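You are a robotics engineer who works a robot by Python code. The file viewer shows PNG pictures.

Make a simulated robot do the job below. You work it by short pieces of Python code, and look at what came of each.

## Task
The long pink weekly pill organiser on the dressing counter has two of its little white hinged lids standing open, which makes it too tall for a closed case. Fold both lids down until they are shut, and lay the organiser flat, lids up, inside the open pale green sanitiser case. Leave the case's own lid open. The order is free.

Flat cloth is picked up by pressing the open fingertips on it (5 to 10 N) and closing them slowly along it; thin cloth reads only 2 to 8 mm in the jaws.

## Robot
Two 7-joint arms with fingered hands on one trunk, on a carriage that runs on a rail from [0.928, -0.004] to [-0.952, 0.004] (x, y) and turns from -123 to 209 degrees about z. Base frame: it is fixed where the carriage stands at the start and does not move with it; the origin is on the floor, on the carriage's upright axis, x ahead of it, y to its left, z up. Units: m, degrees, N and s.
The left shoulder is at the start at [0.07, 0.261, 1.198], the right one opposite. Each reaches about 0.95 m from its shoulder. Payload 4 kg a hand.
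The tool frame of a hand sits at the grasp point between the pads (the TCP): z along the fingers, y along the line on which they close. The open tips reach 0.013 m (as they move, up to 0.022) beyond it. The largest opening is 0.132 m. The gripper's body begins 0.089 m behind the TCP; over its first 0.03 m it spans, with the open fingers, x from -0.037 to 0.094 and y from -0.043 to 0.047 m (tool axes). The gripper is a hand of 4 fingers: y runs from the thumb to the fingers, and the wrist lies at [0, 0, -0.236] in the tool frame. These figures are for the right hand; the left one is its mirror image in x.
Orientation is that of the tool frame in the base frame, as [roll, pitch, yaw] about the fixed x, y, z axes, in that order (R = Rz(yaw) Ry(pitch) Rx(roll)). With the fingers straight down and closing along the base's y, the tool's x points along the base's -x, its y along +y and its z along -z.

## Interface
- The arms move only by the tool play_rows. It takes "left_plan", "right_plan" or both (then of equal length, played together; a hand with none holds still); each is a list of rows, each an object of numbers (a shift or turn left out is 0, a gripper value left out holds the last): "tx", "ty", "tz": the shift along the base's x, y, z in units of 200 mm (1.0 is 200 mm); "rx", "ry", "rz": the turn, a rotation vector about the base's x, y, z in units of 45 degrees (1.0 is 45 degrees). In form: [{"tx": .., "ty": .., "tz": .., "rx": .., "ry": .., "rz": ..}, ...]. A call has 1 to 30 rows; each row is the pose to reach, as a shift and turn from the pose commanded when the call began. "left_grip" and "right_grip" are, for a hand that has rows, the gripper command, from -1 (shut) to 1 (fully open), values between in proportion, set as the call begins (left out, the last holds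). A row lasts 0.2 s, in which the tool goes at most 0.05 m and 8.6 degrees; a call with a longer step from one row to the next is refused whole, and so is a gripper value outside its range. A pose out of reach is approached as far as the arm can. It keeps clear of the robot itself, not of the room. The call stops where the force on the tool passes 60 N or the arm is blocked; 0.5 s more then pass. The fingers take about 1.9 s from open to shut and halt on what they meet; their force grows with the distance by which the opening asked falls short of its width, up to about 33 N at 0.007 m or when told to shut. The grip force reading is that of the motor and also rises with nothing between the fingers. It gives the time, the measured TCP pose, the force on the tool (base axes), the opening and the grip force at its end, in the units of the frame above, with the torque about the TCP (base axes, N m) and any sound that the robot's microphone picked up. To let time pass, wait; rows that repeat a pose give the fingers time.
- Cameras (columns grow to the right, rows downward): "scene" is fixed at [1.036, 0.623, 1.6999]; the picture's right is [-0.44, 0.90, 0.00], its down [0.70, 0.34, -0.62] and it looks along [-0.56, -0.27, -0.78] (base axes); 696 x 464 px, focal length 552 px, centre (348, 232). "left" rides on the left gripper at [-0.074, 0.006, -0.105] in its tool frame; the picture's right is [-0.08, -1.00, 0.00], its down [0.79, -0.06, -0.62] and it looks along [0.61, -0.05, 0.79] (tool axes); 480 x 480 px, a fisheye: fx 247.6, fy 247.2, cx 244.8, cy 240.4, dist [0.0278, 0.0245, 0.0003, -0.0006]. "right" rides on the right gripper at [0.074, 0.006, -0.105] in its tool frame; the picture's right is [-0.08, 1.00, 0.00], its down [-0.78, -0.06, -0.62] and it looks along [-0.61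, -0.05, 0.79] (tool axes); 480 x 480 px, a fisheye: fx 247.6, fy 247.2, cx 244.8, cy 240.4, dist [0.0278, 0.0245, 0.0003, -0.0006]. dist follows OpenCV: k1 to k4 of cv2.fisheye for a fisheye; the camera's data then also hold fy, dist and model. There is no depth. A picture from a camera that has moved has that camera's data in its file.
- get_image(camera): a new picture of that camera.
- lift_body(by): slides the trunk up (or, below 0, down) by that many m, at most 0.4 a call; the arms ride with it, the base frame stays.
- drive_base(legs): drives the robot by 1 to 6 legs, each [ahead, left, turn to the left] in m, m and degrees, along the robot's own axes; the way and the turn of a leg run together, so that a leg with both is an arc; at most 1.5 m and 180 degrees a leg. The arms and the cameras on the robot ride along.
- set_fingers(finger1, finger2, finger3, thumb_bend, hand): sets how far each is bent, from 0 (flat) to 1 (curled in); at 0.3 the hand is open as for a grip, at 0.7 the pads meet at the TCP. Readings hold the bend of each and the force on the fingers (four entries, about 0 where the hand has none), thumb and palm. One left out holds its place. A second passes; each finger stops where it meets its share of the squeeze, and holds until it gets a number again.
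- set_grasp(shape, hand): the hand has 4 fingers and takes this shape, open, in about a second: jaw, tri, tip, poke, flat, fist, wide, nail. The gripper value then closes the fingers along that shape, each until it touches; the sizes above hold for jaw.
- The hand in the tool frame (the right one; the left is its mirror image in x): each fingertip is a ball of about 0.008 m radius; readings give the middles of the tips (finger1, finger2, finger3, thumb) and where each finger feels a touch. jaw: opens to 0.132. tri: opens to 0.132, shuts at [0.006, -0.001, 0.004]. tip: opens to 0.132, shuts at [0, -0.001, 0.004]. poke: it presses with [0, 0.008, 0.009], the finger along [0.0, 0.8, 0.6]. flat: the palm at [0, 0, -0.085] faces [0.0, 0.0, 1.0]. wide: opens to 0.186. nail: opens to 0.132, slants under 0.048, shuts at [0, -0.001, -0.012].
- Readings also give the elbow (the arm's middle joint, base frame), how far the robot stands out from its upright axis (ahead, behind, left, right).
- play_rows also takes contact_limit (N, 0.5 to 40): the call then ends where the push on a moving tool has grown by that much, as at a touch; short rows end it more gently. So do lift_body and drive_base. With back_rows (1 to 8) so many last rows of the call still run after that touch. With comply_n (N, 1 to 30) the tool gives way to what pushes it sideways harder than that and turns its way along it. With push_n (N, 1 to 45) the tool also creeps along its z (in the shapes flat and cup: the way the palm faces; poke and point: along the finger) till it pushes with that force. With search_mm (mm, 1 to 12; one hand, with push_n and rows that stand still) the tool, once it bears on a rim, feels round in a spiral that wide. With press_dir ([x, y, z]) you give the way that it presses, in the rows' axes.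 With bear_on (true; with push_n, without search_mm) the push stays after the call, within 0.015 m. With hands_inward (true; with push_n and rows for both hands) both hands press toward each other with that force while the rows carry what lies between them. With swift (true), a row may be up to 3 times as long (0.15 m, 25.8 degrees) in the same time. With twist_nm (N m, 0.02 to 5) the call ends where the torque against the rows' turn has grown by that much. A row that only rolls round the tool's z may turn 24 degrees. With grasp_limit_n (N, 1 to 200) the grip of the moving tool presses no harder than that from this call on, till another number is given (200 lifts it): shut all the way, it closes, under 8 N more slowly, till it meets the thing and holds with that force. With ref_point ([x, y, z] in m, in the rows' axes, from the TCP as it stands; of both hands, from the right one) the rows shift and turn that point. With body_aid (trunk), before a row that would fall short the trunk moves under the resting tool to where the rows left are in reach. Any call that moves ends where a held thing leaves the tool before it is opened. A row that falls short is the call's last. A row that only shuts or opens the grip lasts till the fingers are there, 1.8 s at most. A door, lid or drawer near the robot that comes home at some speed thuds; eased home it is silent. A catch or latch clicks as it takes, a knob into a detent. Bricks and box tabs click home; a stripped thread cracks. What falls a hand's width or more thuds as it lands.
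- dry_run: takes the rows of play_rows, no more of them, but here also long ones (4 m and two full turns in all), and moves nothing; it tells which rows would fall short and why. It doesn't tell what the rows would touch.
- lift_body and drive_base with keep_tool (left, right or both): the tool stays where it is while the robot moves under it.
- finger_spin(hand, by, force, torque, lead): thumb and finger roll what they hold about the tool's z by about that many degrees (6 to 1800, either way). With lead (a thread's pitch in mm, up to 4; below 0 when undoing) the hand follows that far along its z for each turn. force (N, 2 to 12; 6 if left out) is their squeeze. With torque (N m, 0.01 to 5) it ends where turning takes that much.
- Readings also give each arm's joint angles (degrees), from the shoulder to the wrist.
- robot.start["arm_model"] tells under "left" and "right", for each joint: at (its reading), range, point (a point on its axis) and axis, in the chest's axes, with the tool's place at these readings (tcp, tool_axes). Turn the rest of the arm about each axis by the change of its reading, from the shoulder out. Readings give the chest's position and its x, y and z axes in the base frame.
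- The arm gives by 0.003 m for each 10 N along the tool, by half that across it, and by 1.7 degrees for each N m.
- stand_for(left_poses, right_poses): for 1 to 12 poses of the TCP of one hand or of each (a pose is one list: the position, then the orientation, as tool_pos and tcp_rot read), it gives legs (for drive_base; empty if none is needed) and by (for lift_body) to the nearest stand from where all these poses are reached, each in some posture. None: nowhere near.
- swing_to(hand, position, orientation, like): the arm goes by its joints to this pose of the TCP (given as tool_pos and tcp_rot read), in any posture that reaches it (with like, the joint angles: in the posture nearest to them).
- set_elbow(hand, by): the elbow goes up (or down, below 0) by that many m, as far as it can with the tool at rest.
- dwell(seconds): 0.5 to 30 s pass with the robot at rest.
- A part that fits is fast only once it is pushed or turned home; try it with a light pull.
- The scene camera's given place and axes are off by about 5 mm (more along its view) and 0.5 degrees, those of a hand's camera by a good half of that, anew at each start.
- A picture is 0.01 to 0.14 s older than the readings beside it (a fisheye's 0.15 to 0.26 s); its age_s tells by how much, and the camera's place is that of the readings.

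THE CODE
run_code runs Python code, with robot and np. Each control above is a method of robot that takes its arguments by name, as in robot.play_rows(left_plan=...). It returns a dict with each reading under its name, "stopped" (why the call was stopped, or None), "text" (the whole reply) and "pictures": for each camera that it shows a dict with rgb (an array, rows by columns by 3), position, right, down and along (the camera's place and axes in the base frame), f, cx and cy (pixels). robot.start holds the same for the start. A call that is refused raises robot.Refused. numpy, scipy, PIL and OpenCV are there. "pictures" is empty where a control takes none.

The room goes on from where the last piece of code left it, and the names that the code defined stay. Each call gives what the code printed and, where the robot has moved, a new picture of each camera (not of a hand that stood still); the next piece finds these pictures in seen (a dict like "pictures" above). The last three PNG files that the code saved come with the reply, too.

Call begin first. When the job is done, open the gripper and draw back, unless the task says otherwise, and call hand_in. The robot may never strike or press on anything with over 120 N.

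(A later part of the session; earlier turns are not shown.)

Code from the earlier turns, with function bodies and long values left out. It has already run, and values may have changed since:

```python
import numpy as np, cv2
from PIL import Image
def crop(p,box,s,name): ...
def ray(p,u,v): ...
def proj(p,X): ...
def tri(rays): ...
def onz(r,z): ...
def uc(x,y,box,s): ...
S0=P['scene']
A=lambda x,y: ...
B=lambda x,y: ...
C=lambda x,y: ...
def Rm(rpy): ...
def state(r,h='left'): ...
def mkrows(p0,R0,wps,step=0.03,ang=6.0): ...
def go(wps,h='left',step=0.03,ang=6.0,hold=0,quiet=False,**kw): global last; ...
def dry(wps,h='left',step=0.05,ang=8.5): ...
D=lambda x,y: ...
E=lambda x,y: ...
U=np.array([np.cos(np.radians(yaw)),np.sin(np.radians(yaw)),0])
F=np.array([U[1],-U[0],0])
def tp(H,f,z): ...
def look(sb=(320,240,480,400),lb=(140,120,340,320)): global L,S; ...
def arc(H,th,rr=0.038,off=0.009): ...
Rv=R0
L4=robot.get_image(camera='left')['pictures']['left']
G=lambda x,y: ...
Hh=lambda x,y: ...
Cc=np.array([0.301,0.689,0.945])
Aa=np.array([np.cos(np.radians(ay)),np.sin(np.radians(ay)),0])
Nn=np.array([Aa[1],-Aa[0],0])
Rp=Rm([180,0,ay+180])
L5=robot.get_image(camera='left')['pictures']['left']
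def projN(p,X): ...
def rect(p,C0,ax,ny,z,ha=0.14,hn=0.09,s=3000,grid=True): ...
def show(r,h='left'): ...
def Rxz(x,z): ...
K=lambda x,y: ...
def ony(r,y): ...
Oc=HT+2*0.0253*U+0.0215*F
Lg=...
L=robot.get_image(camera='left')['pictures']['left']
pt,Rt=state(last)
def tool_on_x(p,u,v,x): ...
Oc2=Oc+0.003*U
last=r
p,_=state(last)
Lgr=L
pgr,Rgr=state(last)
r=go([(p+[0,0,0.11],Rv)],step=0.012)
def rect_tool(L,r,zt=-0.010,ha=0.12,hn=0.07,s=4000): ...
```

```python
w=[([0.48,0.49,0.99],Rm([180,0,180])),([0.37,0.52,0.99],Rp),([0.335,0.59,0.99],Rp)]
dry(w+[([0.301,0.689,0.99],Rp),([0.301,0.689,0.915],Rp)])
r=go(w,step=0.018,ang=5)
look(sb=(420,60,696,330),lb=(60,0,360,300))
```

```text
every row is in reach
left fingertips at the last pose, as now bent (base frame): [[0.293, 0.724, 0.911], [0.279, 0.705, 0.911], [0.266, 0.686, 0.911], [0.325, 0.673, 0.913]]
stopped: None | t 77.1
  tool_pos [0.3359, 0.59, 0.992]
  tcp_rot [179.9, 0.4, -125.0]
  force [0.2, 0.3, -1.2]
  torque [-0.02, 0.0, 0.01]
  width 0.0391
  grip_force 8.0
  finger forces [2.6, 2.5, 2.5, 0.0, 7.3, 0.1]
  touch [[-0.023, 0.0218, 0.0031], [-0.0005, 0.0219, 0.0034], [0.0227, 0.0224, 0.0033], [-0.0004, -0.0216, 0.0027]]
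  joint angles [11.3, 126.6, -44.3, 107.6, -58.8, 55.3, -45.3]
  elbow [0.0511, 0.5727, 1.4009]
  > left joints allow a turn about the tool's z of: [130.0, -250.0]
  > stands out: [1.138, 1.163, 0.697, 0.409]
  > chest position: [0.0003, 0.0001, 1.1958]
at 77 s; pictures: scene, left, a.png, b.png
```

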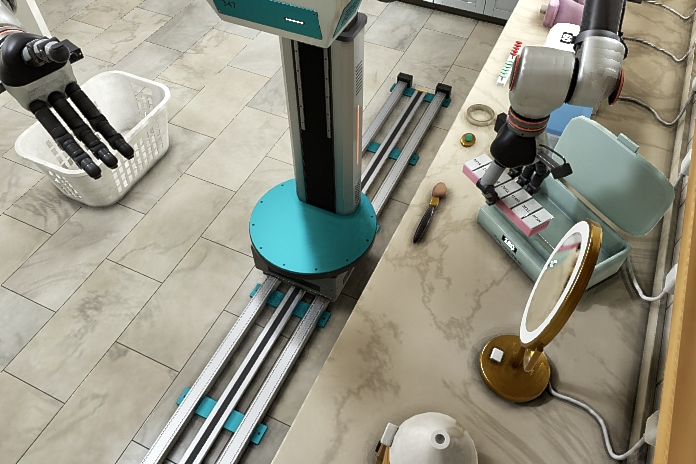

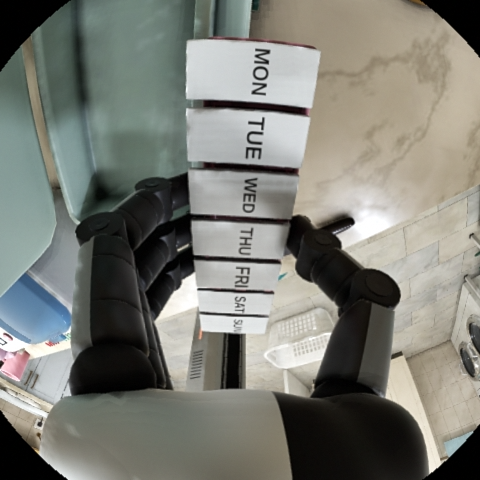

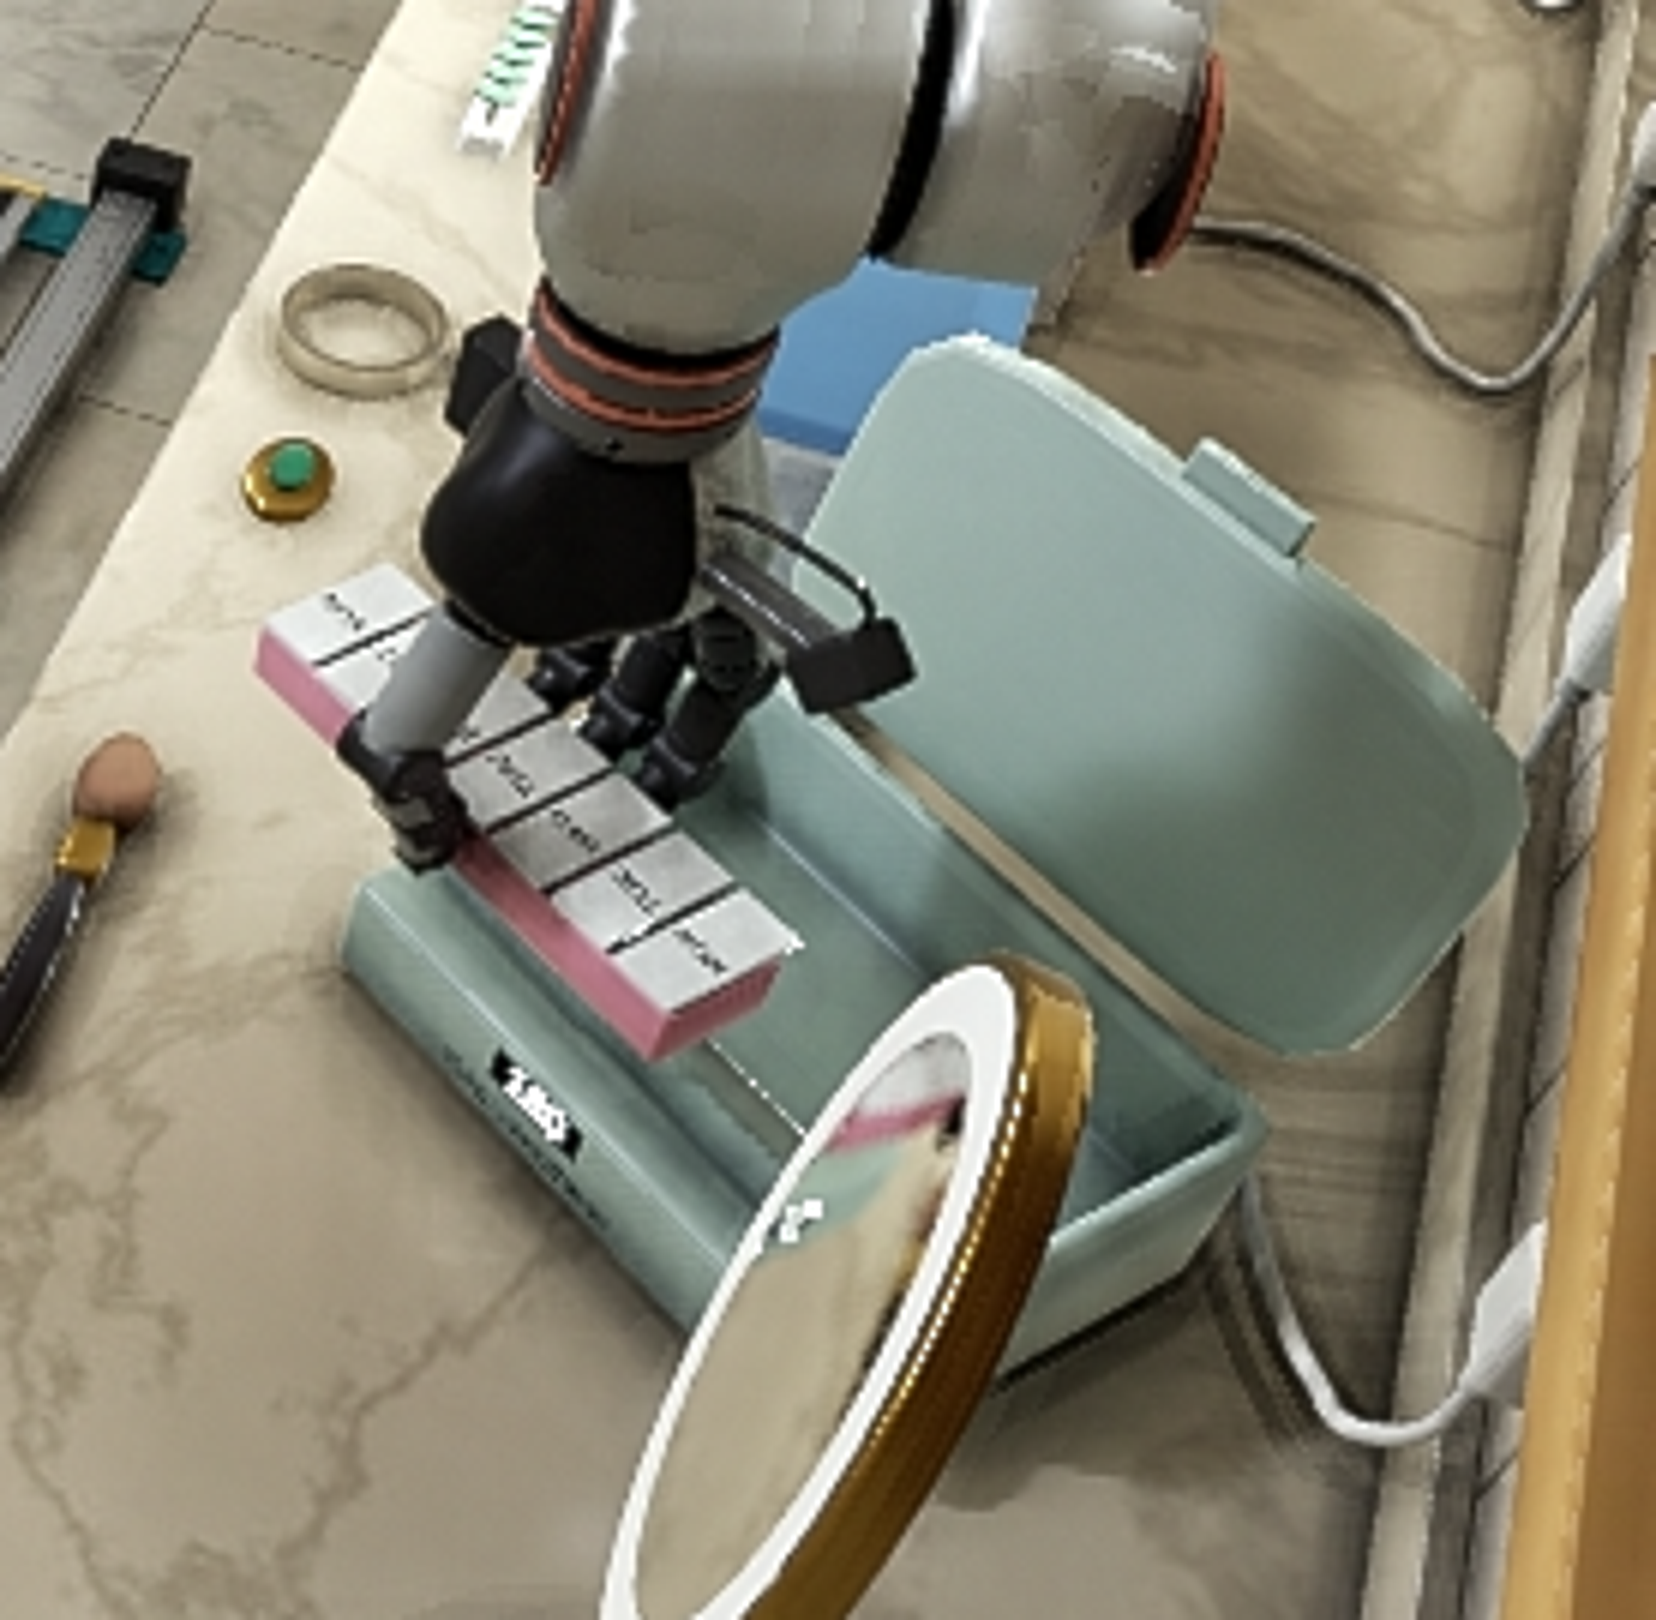

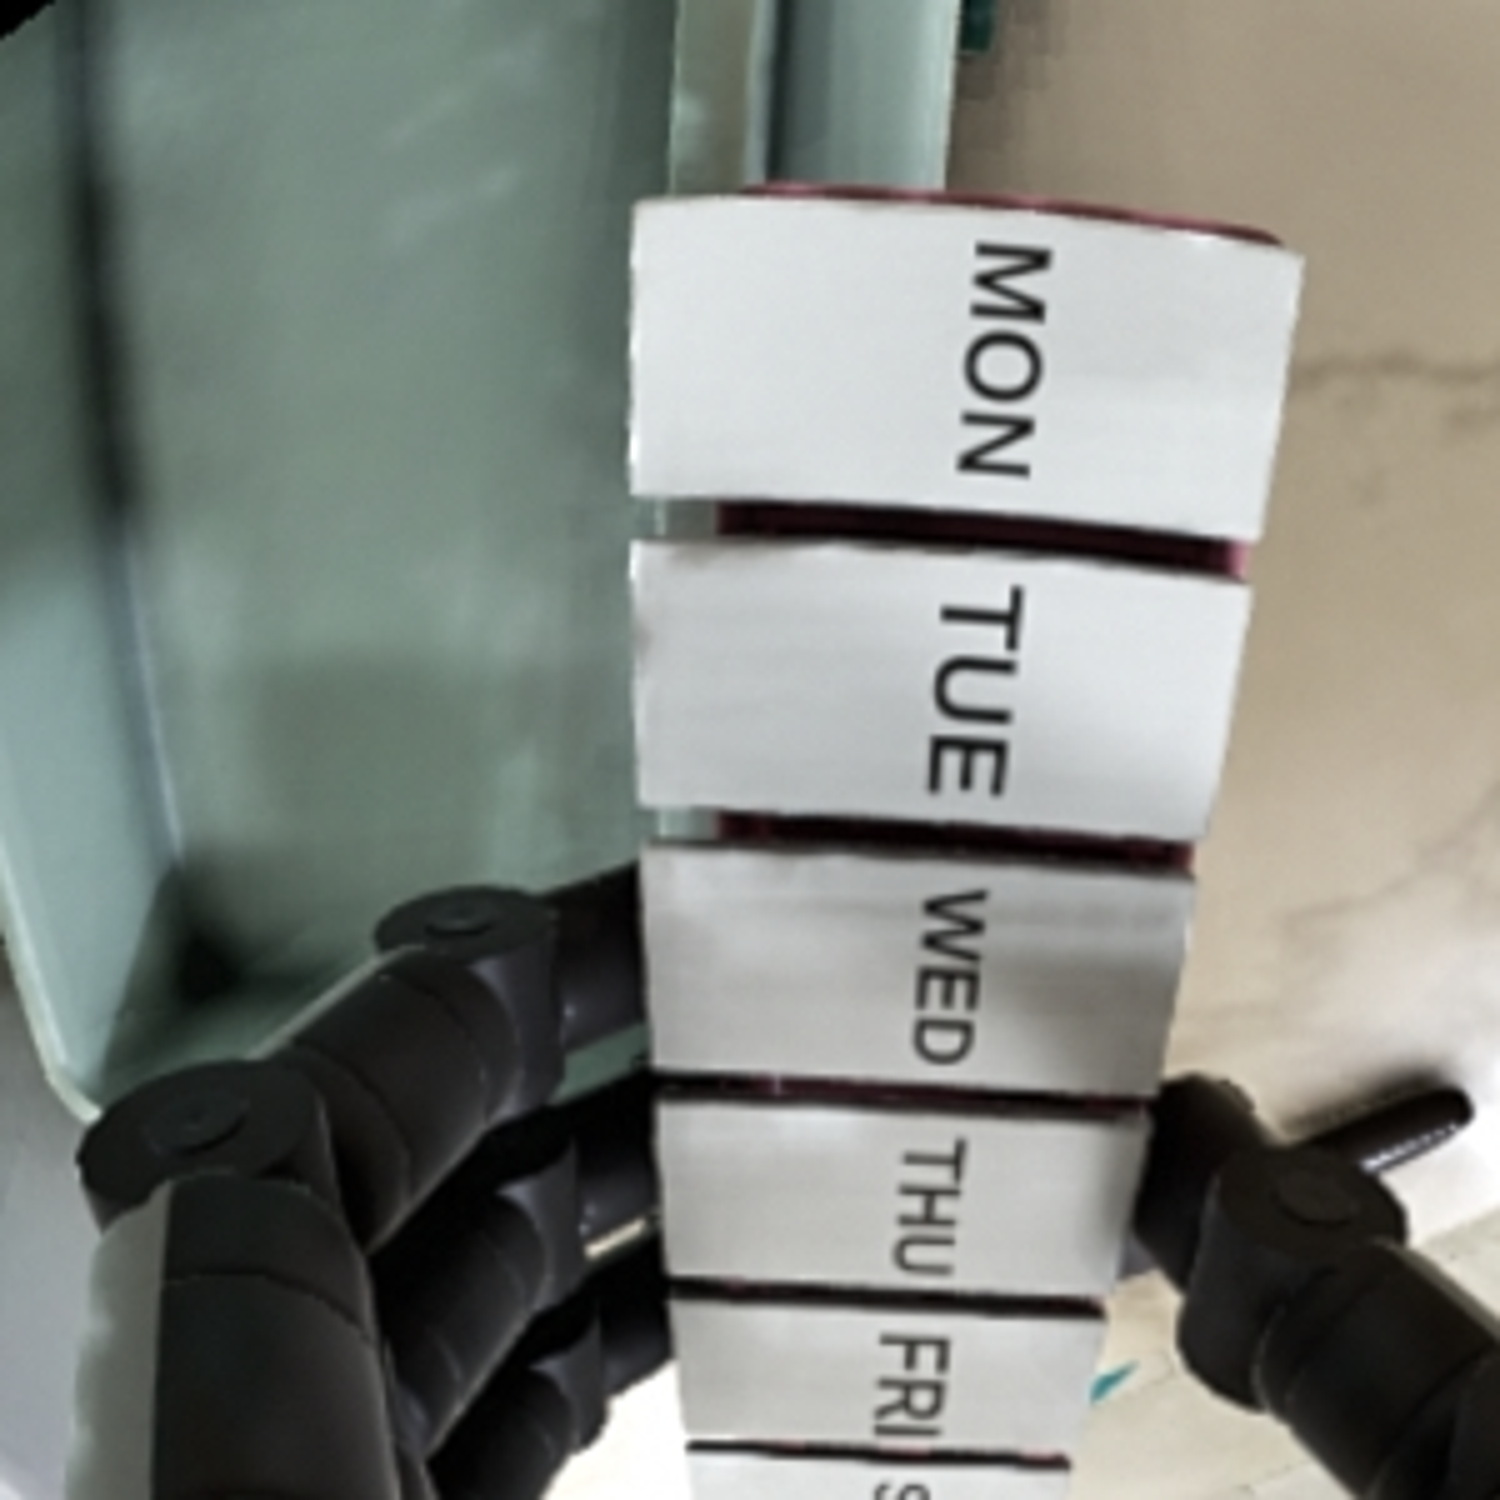

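```python
r=go([([0.32,0.64,0.98],Rp)],step=0.006,contact_limit=4)
if not r['stopped'] and 'leant' not in r['text']:
    r=go([([0.301,0.689,0.98],Rp)],step=0.006,contact_limit=4)
S=robot.get_image(camera='scene')['pictures']['scene']; L=robot.get_image(camera='left')['pictures']['left']
Rr=robot.get_image(camera='right')['pictures']['right']
crop(S,(450,60,696,330),4,'a.png'); crop(Rr,(190,230,390,380),6,'c.png')
Image.fromarray(np.vstack([rect(L,Cc,Aa,Nn,0.945,s=4000),rect(L,Cc,Aa,Nn,last['left_tool_pos'][2]+0.01,s=4000)])).save('b.png')
```

```text
stopped: None | t 79.8
  tool_pos [0.3199, 0.6402, 0.9791]
  tcp_rot [-179.8, 0.1, -124.7]
  force [-0.6, 0.1, -0.8]
  torque [-0.01, 0.01, -0.02]
  width 0.0391
  grip_force 8.4
  finger forces [2.4, 2.5, 2.5, 0.0, 7.4, 0.0]
  touch [[-0.023, 0.0222, 0.0026], [-0.0002, 0.0215, 0.0031], [0.0228, 0.0219, 0.0031], [0.0, -0.0211, 0.0032]]
  joint angles [15.6, 124.2, -51.7, 101.1, -57.8, 56.2, -54.1]
  elbow [0.0389, 0.5864, 1.3846]
  > left joints allow a turn about the tool's z of: [120.0, -270.0]
  > stands out: [1.138, 1.163, 0.751, 0.409]
  > chest position: [0.0004, -0.0, 1.1958]
stopped: None | t 82.3
  tool_pos [0.299, 0.6886, 0.9793]
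  tcp_rot [179.8, -0.2, -125.2]
  force [0.5, -0.5, -0.9]
  torque [0.0, 0.02, 0.0]
  width 0.0377
  grip_force 7.2
  finger forces [2.4, 2.4, 2.4, 0.1, 7.1, 0.0]
  touch [[-0.0238, 0.0198, 0.0038], [0.0005, 0.0203, 0.0042], [0.0227, 0.0203, 0.004], [-0.0001, -0.0234, 0.0045]]
  joint angles [19.2, 123.0, -57.2, 94.0, -55.9, 58.8, -63.1]
  elbow [0.0266, 0.5899, 1.3741]
  > left joints allow a turn about the tool's z of: [110.0, -280.0]
  > stands out: [1.138, 1.163, 0.8, 0.409]
  > chest position: [0.0004, 0.0001, 1.1958]
at 82 s; pictures: scene, left, a.png, c.png, b.png
```

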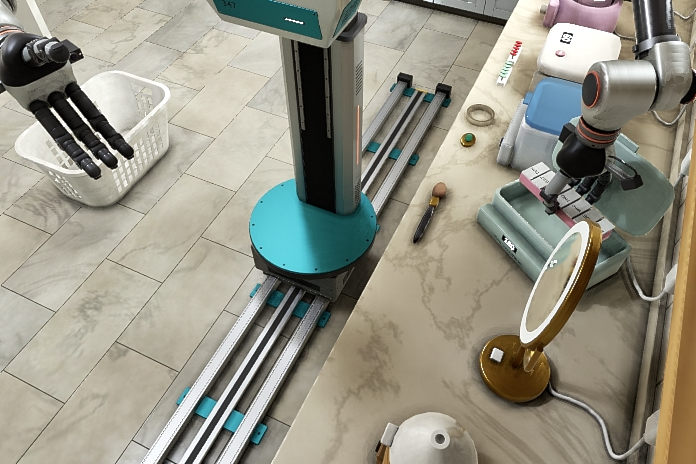

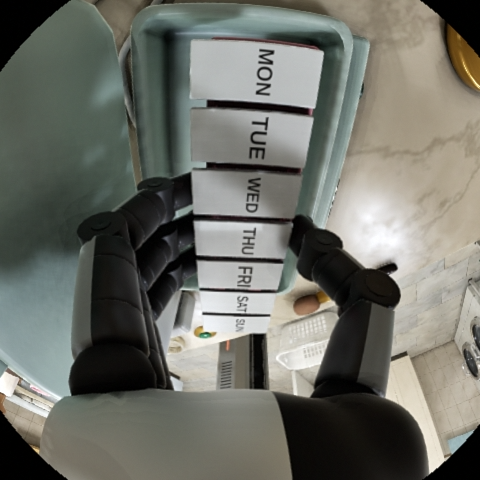

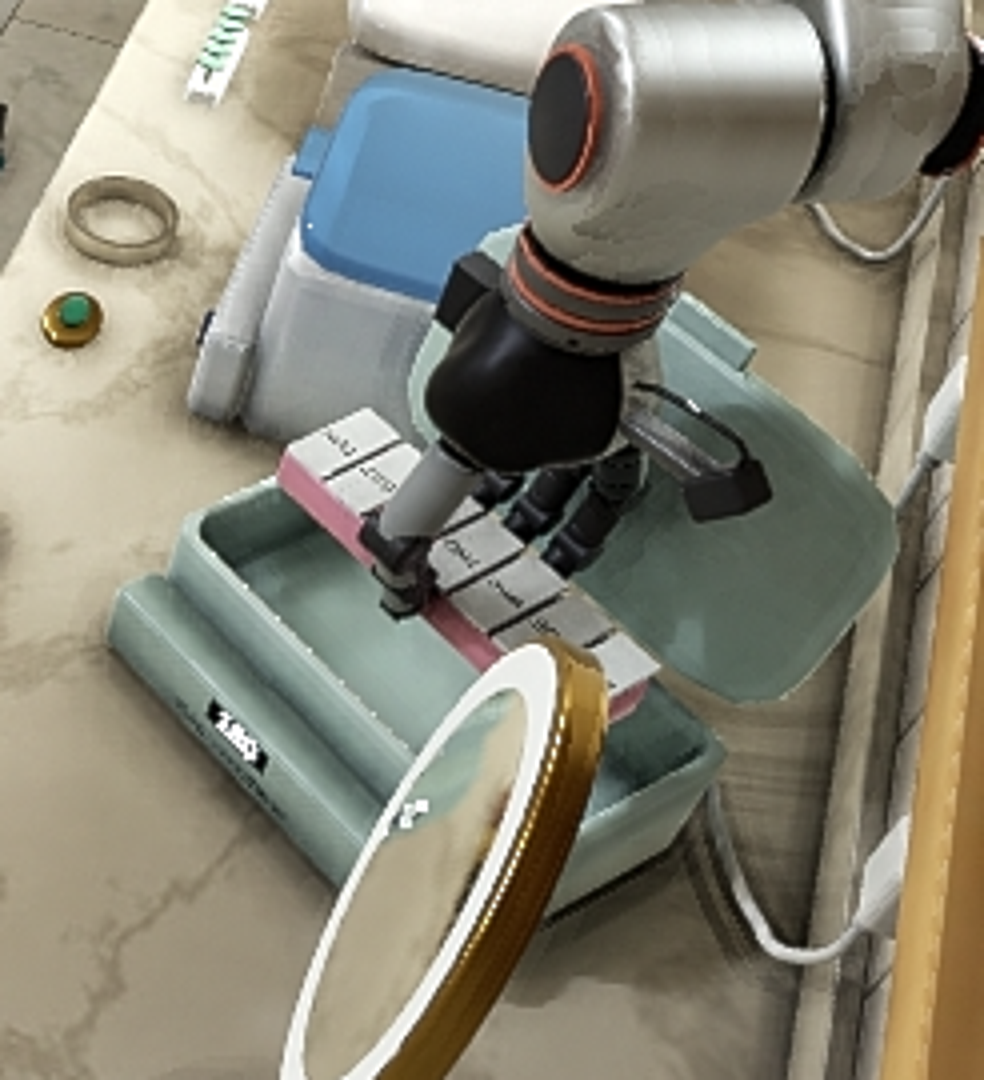

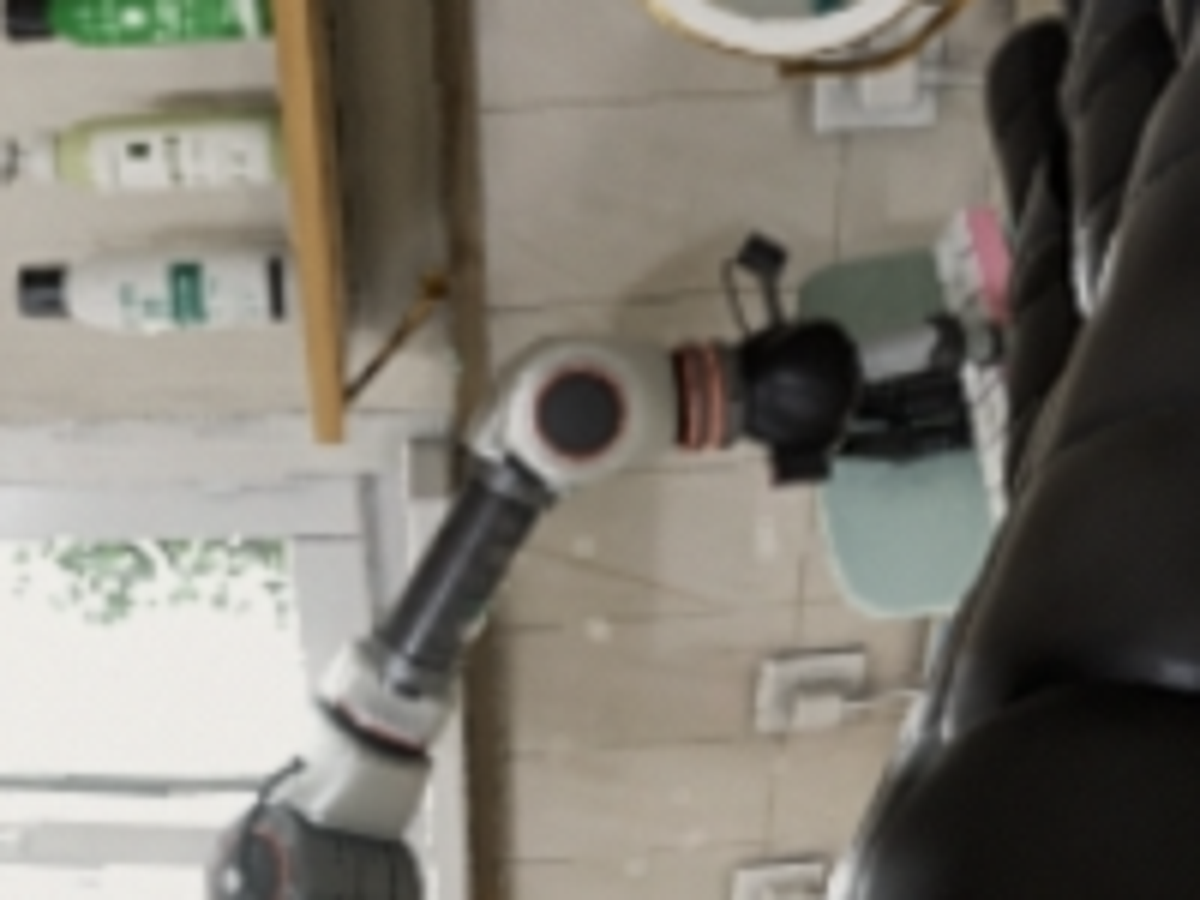

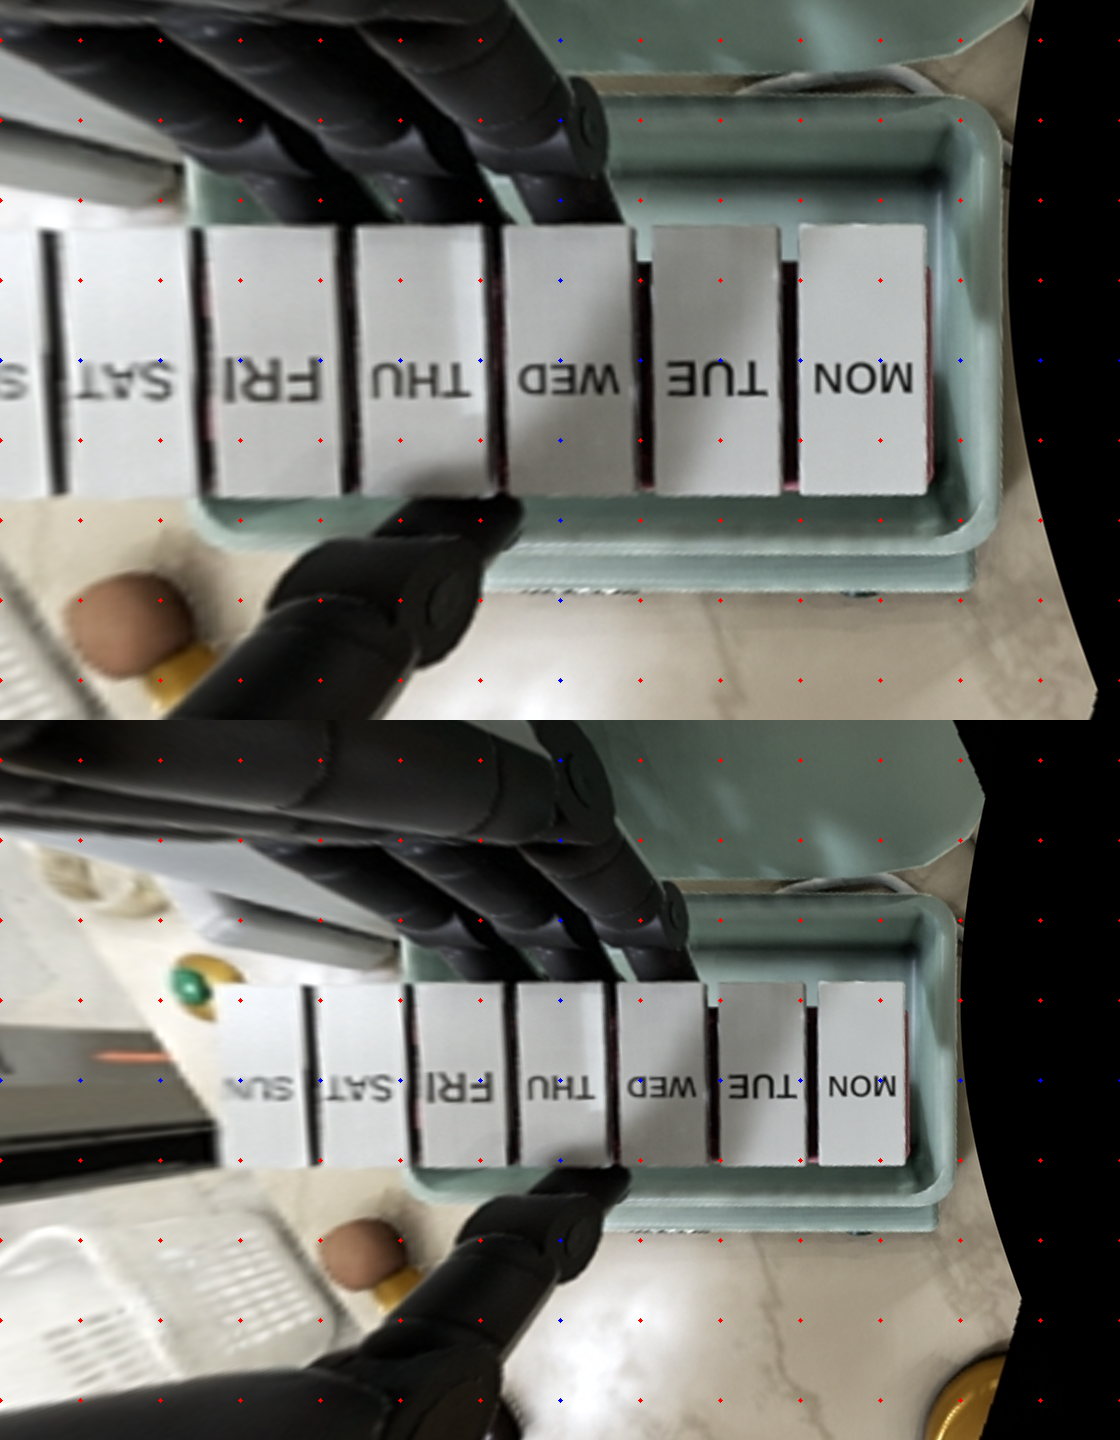

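```python
L6=L
Cc2=Cc-0.009*Nn+0.0005*Aa; print(Cc2)
z=0.931
Image.fromarray(np.vstack([np.hstack([rect(L5,Cc2,Aa,Nn,z),rect(L4,Cc2,Aa,Nn,z)]),np.hstack([rect(L6,Cc2,Aa,Nn,z),rect(S0,Cc2,Aa,Nn,z)])])).save('a.png')
```

```text
[0.2939 0.6946 0.945 ]
at 82 s; pictures: a.png
```

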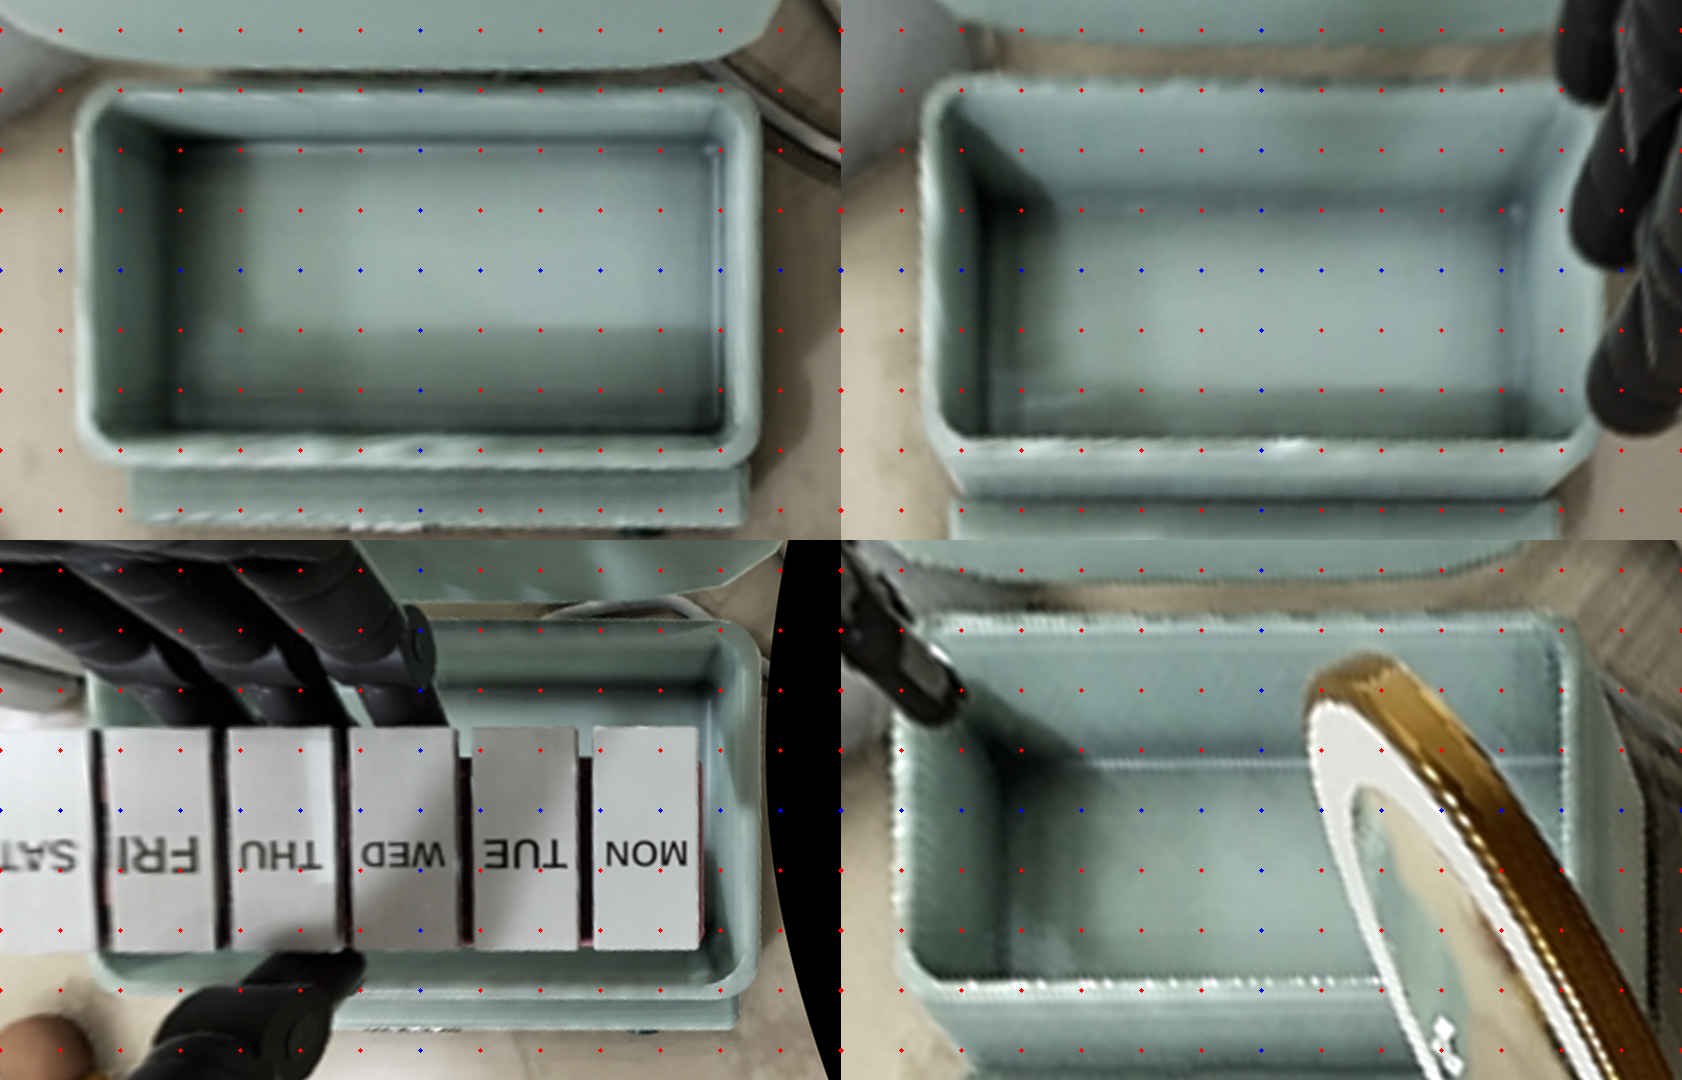

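```python
Pc=Cc2.copy()-0.0005*Nn
r=go([([Pc[0],Pc[1],0.965],Rp)],step=0.004,contact_limit=3)
if not r['stopped']:
    r=go([([Pc[0],Pc[1],0.925],Rp)],step=0.004,contact_limit=3)
def look2():
    global S,L,Rr
    S=robot.get_image(camera='scene')['pictures']['scene']; L=robot.get_image(camera='left')['pictures']['left']
    Rr=robot.get_image(camera='right')['pictures']['right']
    crop(S,(450,60,696,330),4,'a.png'); crop(Rr,(190,230,390,380),6,'c.png')
    Image.fromarray(rect(L,Cc2,Aa,Nn,0.931,s=4000)).save('b.png')
look2()
```

```text
stopped: None | t 83.8
  tool_pos [0.2955, 0.6947, 0.9648]
  tcp_rot [179.8, -0.1, -125.2]
  force [0.0, 1.5, -0.6]
  torque [-0.01, -0.05, 0.01]
  width 0.0377
  grip_force 7.7
  finger forces [2.4, 2.3, 2.4, 0.0, 7.0, 0.0]
  touch [[-0.0233, 0.0197, 0.0037], [0.0004, 0.0208, 0.0039], [0.0231, 0.0203, 0.0038], [-0.0002, -0.023, 0.0038]]
  joint angles [19.7, 122.0, -59.4, 93.4, -56.3, 57.3, -64.0]
  elbow [0.0269, 0.5919, 1.3657]
  > left joints allow a turn about the tool's z of: [110.0, -290.0]
  > stands out: [1.138, 1.163, 0.806, 0.409]
  > chest position: [0.0005, -0.0001, 1.1958]
stopped: None | t 86.2
  tool_pos [0.2934, 0.6963, 0.9255]
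  tcp_rot [180.0, 0.1, -124.7]
  force [0.1, 0.4, 0.4]
  torque [0.03, 0.01, -0.01]
  width 0.0376
  grip_force 8.2
  finger forces [2.6, 2.6, 2.5, 0.1, 7.7, 0.1]
  touch [[-0.0233, 0.0197, 0.0035], [-0.0002, 0.0198, 0.004], [0.0228, 0.0202, 0.004], [0.0001, -0.0228, 0.004]]
  joint angles [19.0, 118.8, -62.0, 93.3, -58.2, 52.7, -62.6]
  elbow [0.0324, 0.6005, 1.3499]
  > left joints allow a turn about the tool's z of: [110.0, -310.0]
  > stands out: [1.138, 1.163, 0.807, 0.409]
  > chest position: [0.0004, -0.0, 1.1958]
at 86 s; pictures: scene, left, a.png, c.png, b.png
```

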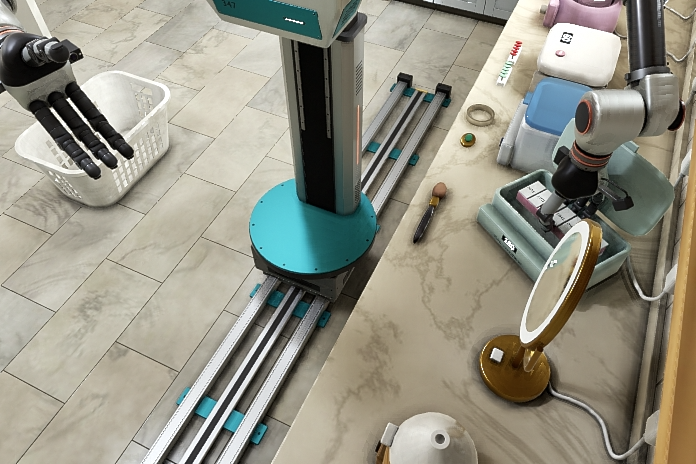

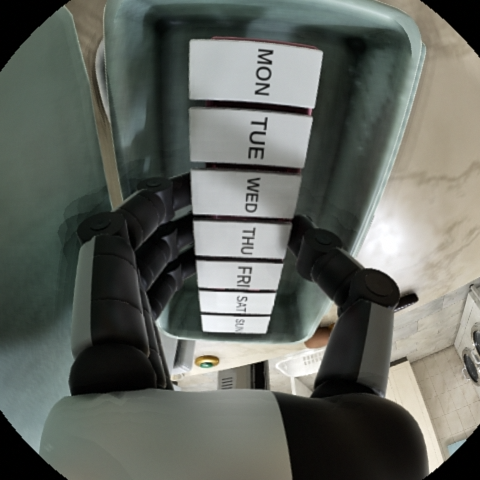

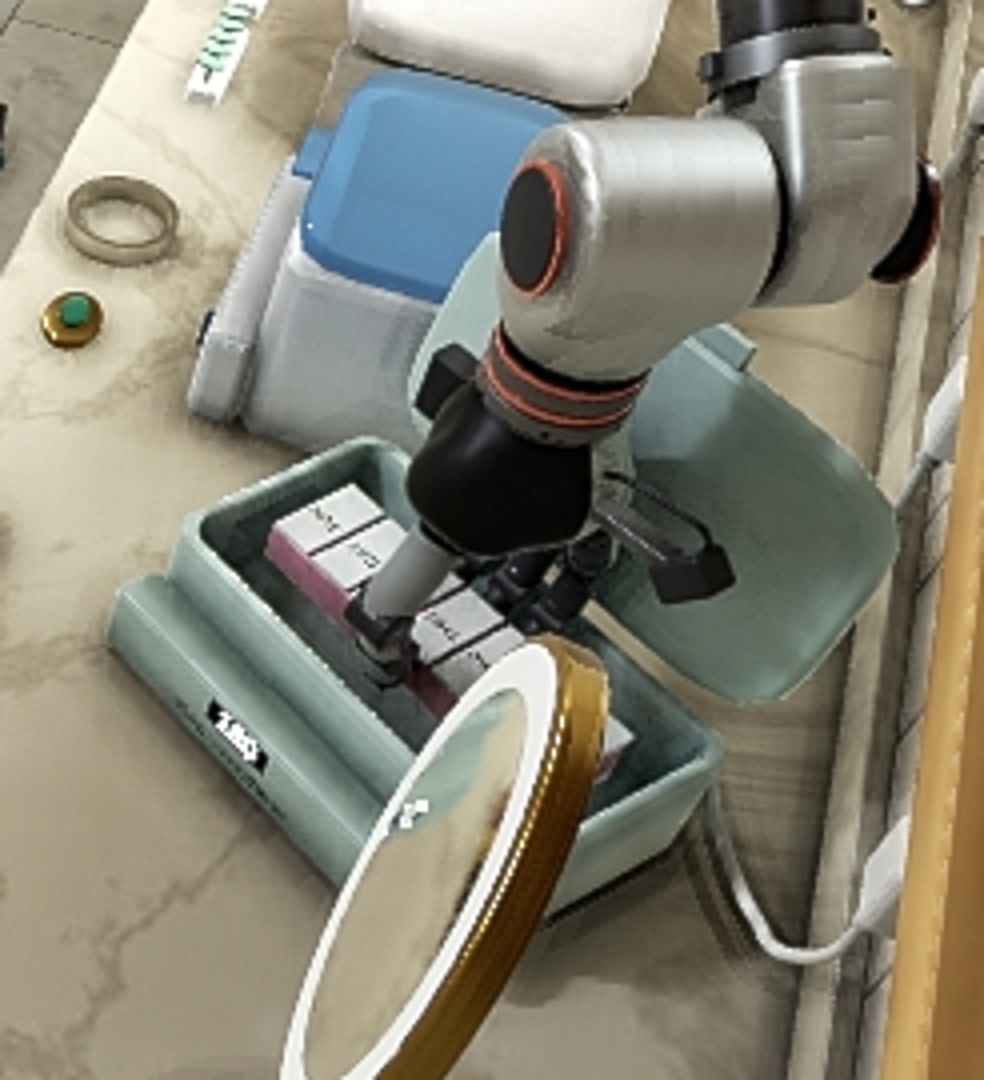

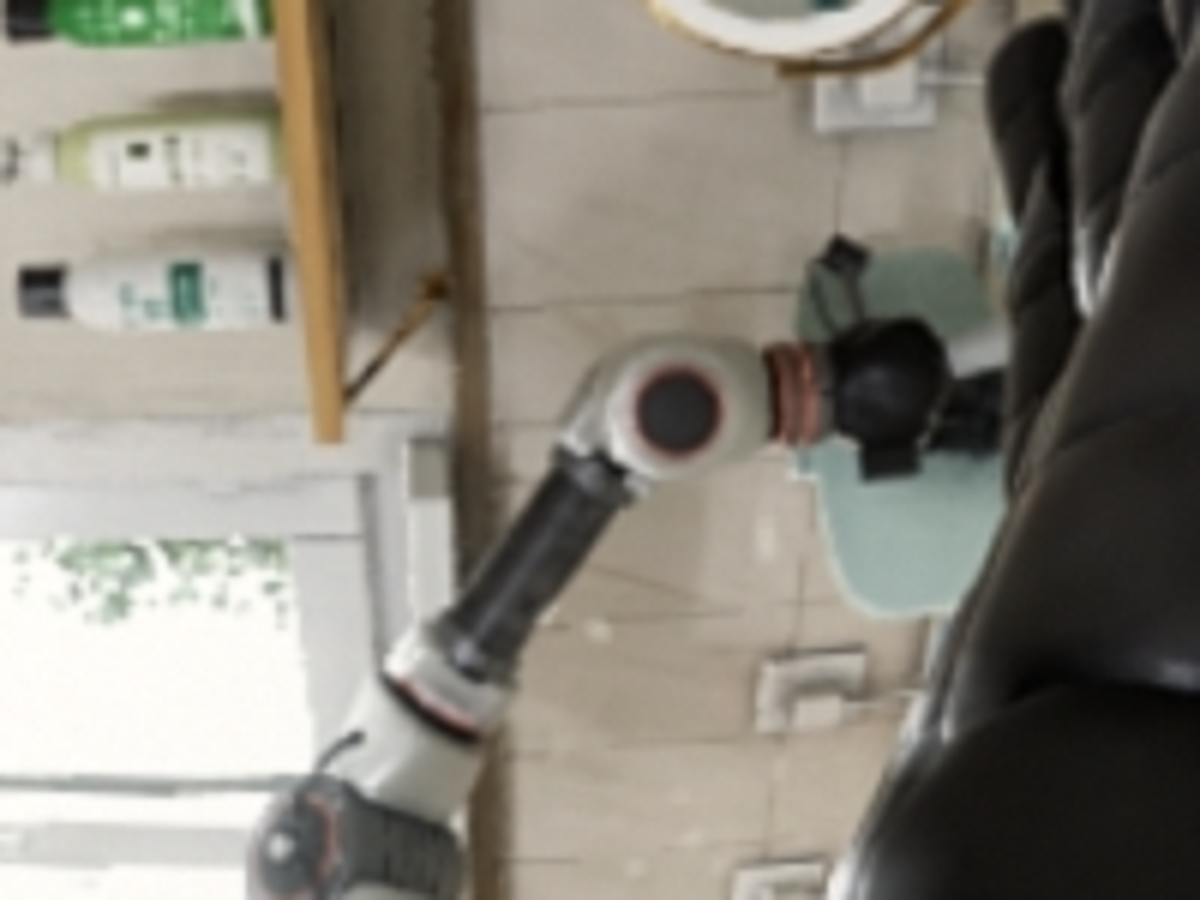

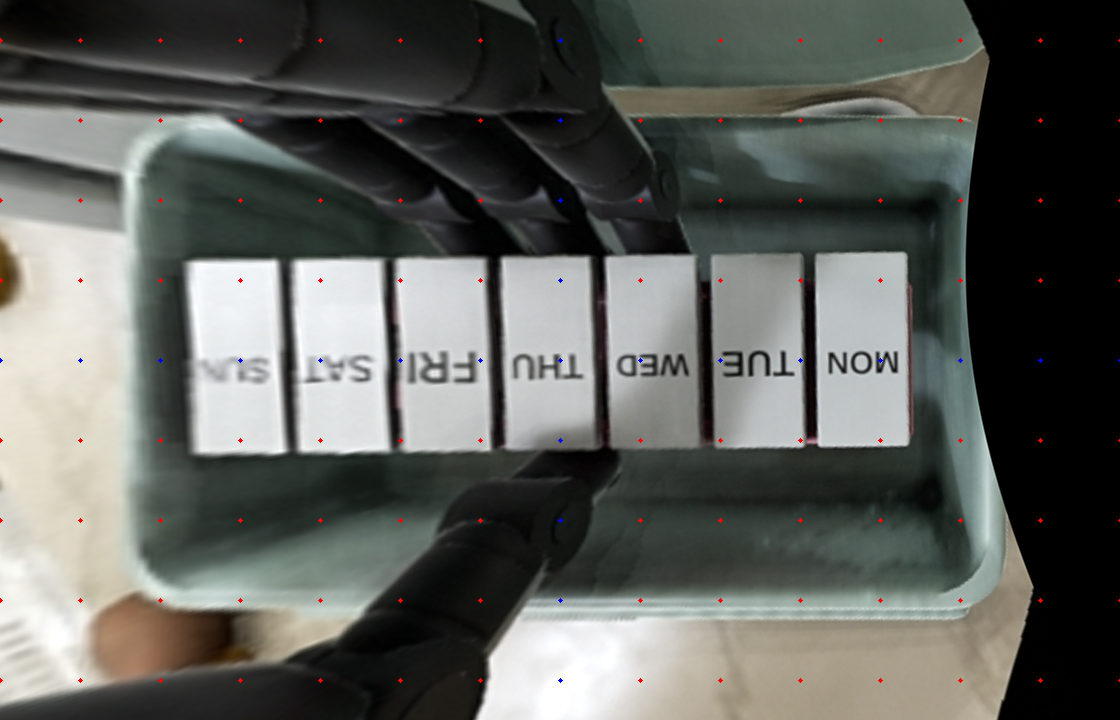

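```python
r=go([([Pc[0]+0.0005,Pc[1]-0.0005,0.885],Rp)],step=0.002,contact_limit=3)
r=robot.dwell(seconds=0.6); last=r; show(r)
look2()
```

```text
stopped: stopped in row 16 (left hand): the force on the tool changed by as much as was asked; the commanded pose now lies on the row's line, as far along as the tool got | t 89.9
  tool_pos [0.293, 0.6943, 0.8989]
  tcp_rot [-179.7, 0.2, -125.3]
  force [-0.9, -0.2, 1.2]
  torque [-0.07, -0.08, 0.02]
  width 0.0374
  grip_force 7.3
  finger forces [3.5, 3.3, 2.8, 0.0, 11.2, 0.1]
  touch [[-0.0229, 0.0211, 0.0041], [0.0004, 0.0209, 0.0034], [0.0233, 0.0203, 0.0043], [0.0003, -0.0213, 0.0044]]
  joint angles [18.4, 116.1, -63.4, 92.7, -59.4, 50.0, -62.6]
  elbow [0.0383, 0.6062, 1.3325]
  > left joints allow a turn about the tool's z of: [110.0, -320.0]
  > stands out: [1.138, 1.163, 0.807, 0.409]
  > chest position: [0.0001, -0.0001, 1.1958]
  > stopped in row 16 (left hand): the force on the tool changed by as much as was asked; the commanded pose now lies on the row's line, as far along as the tool got
stopped: None | t 90.5
  tool_pos [0.293, 0.6938, 0.899]
  tcp_rot [-179.7, 0.1, -125.2]
  force [-2.2, 2.9, -0.1]
  torque [-0.09, -0.07, 0.02]
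  width 0.0374
  grip_force 8.5
  finger forces [3.2, 2.9, 2.8, 0.0, 11.2, 0.1]
  touch [[-0.0232, 0.0206, 0.0046], [-0.0004, 0.0215, 0.0037], [0.0234, 0.021, 0.0039], [0.0003, -0.0219, 0.0037]]
  joint angles [18.3, 116.2, -63.3, 92.8, -59.4, 50.0, -62.4]
  elbow [0.041, 0.6078, 1.3339]
  > stands out: [1.138, 1.163, 0.806, 0.409]
  > chest position: [0.0002, 0.0001, 1.1958]
at 91 s; pictures: scene, left, a.png, c.png, b.png
```

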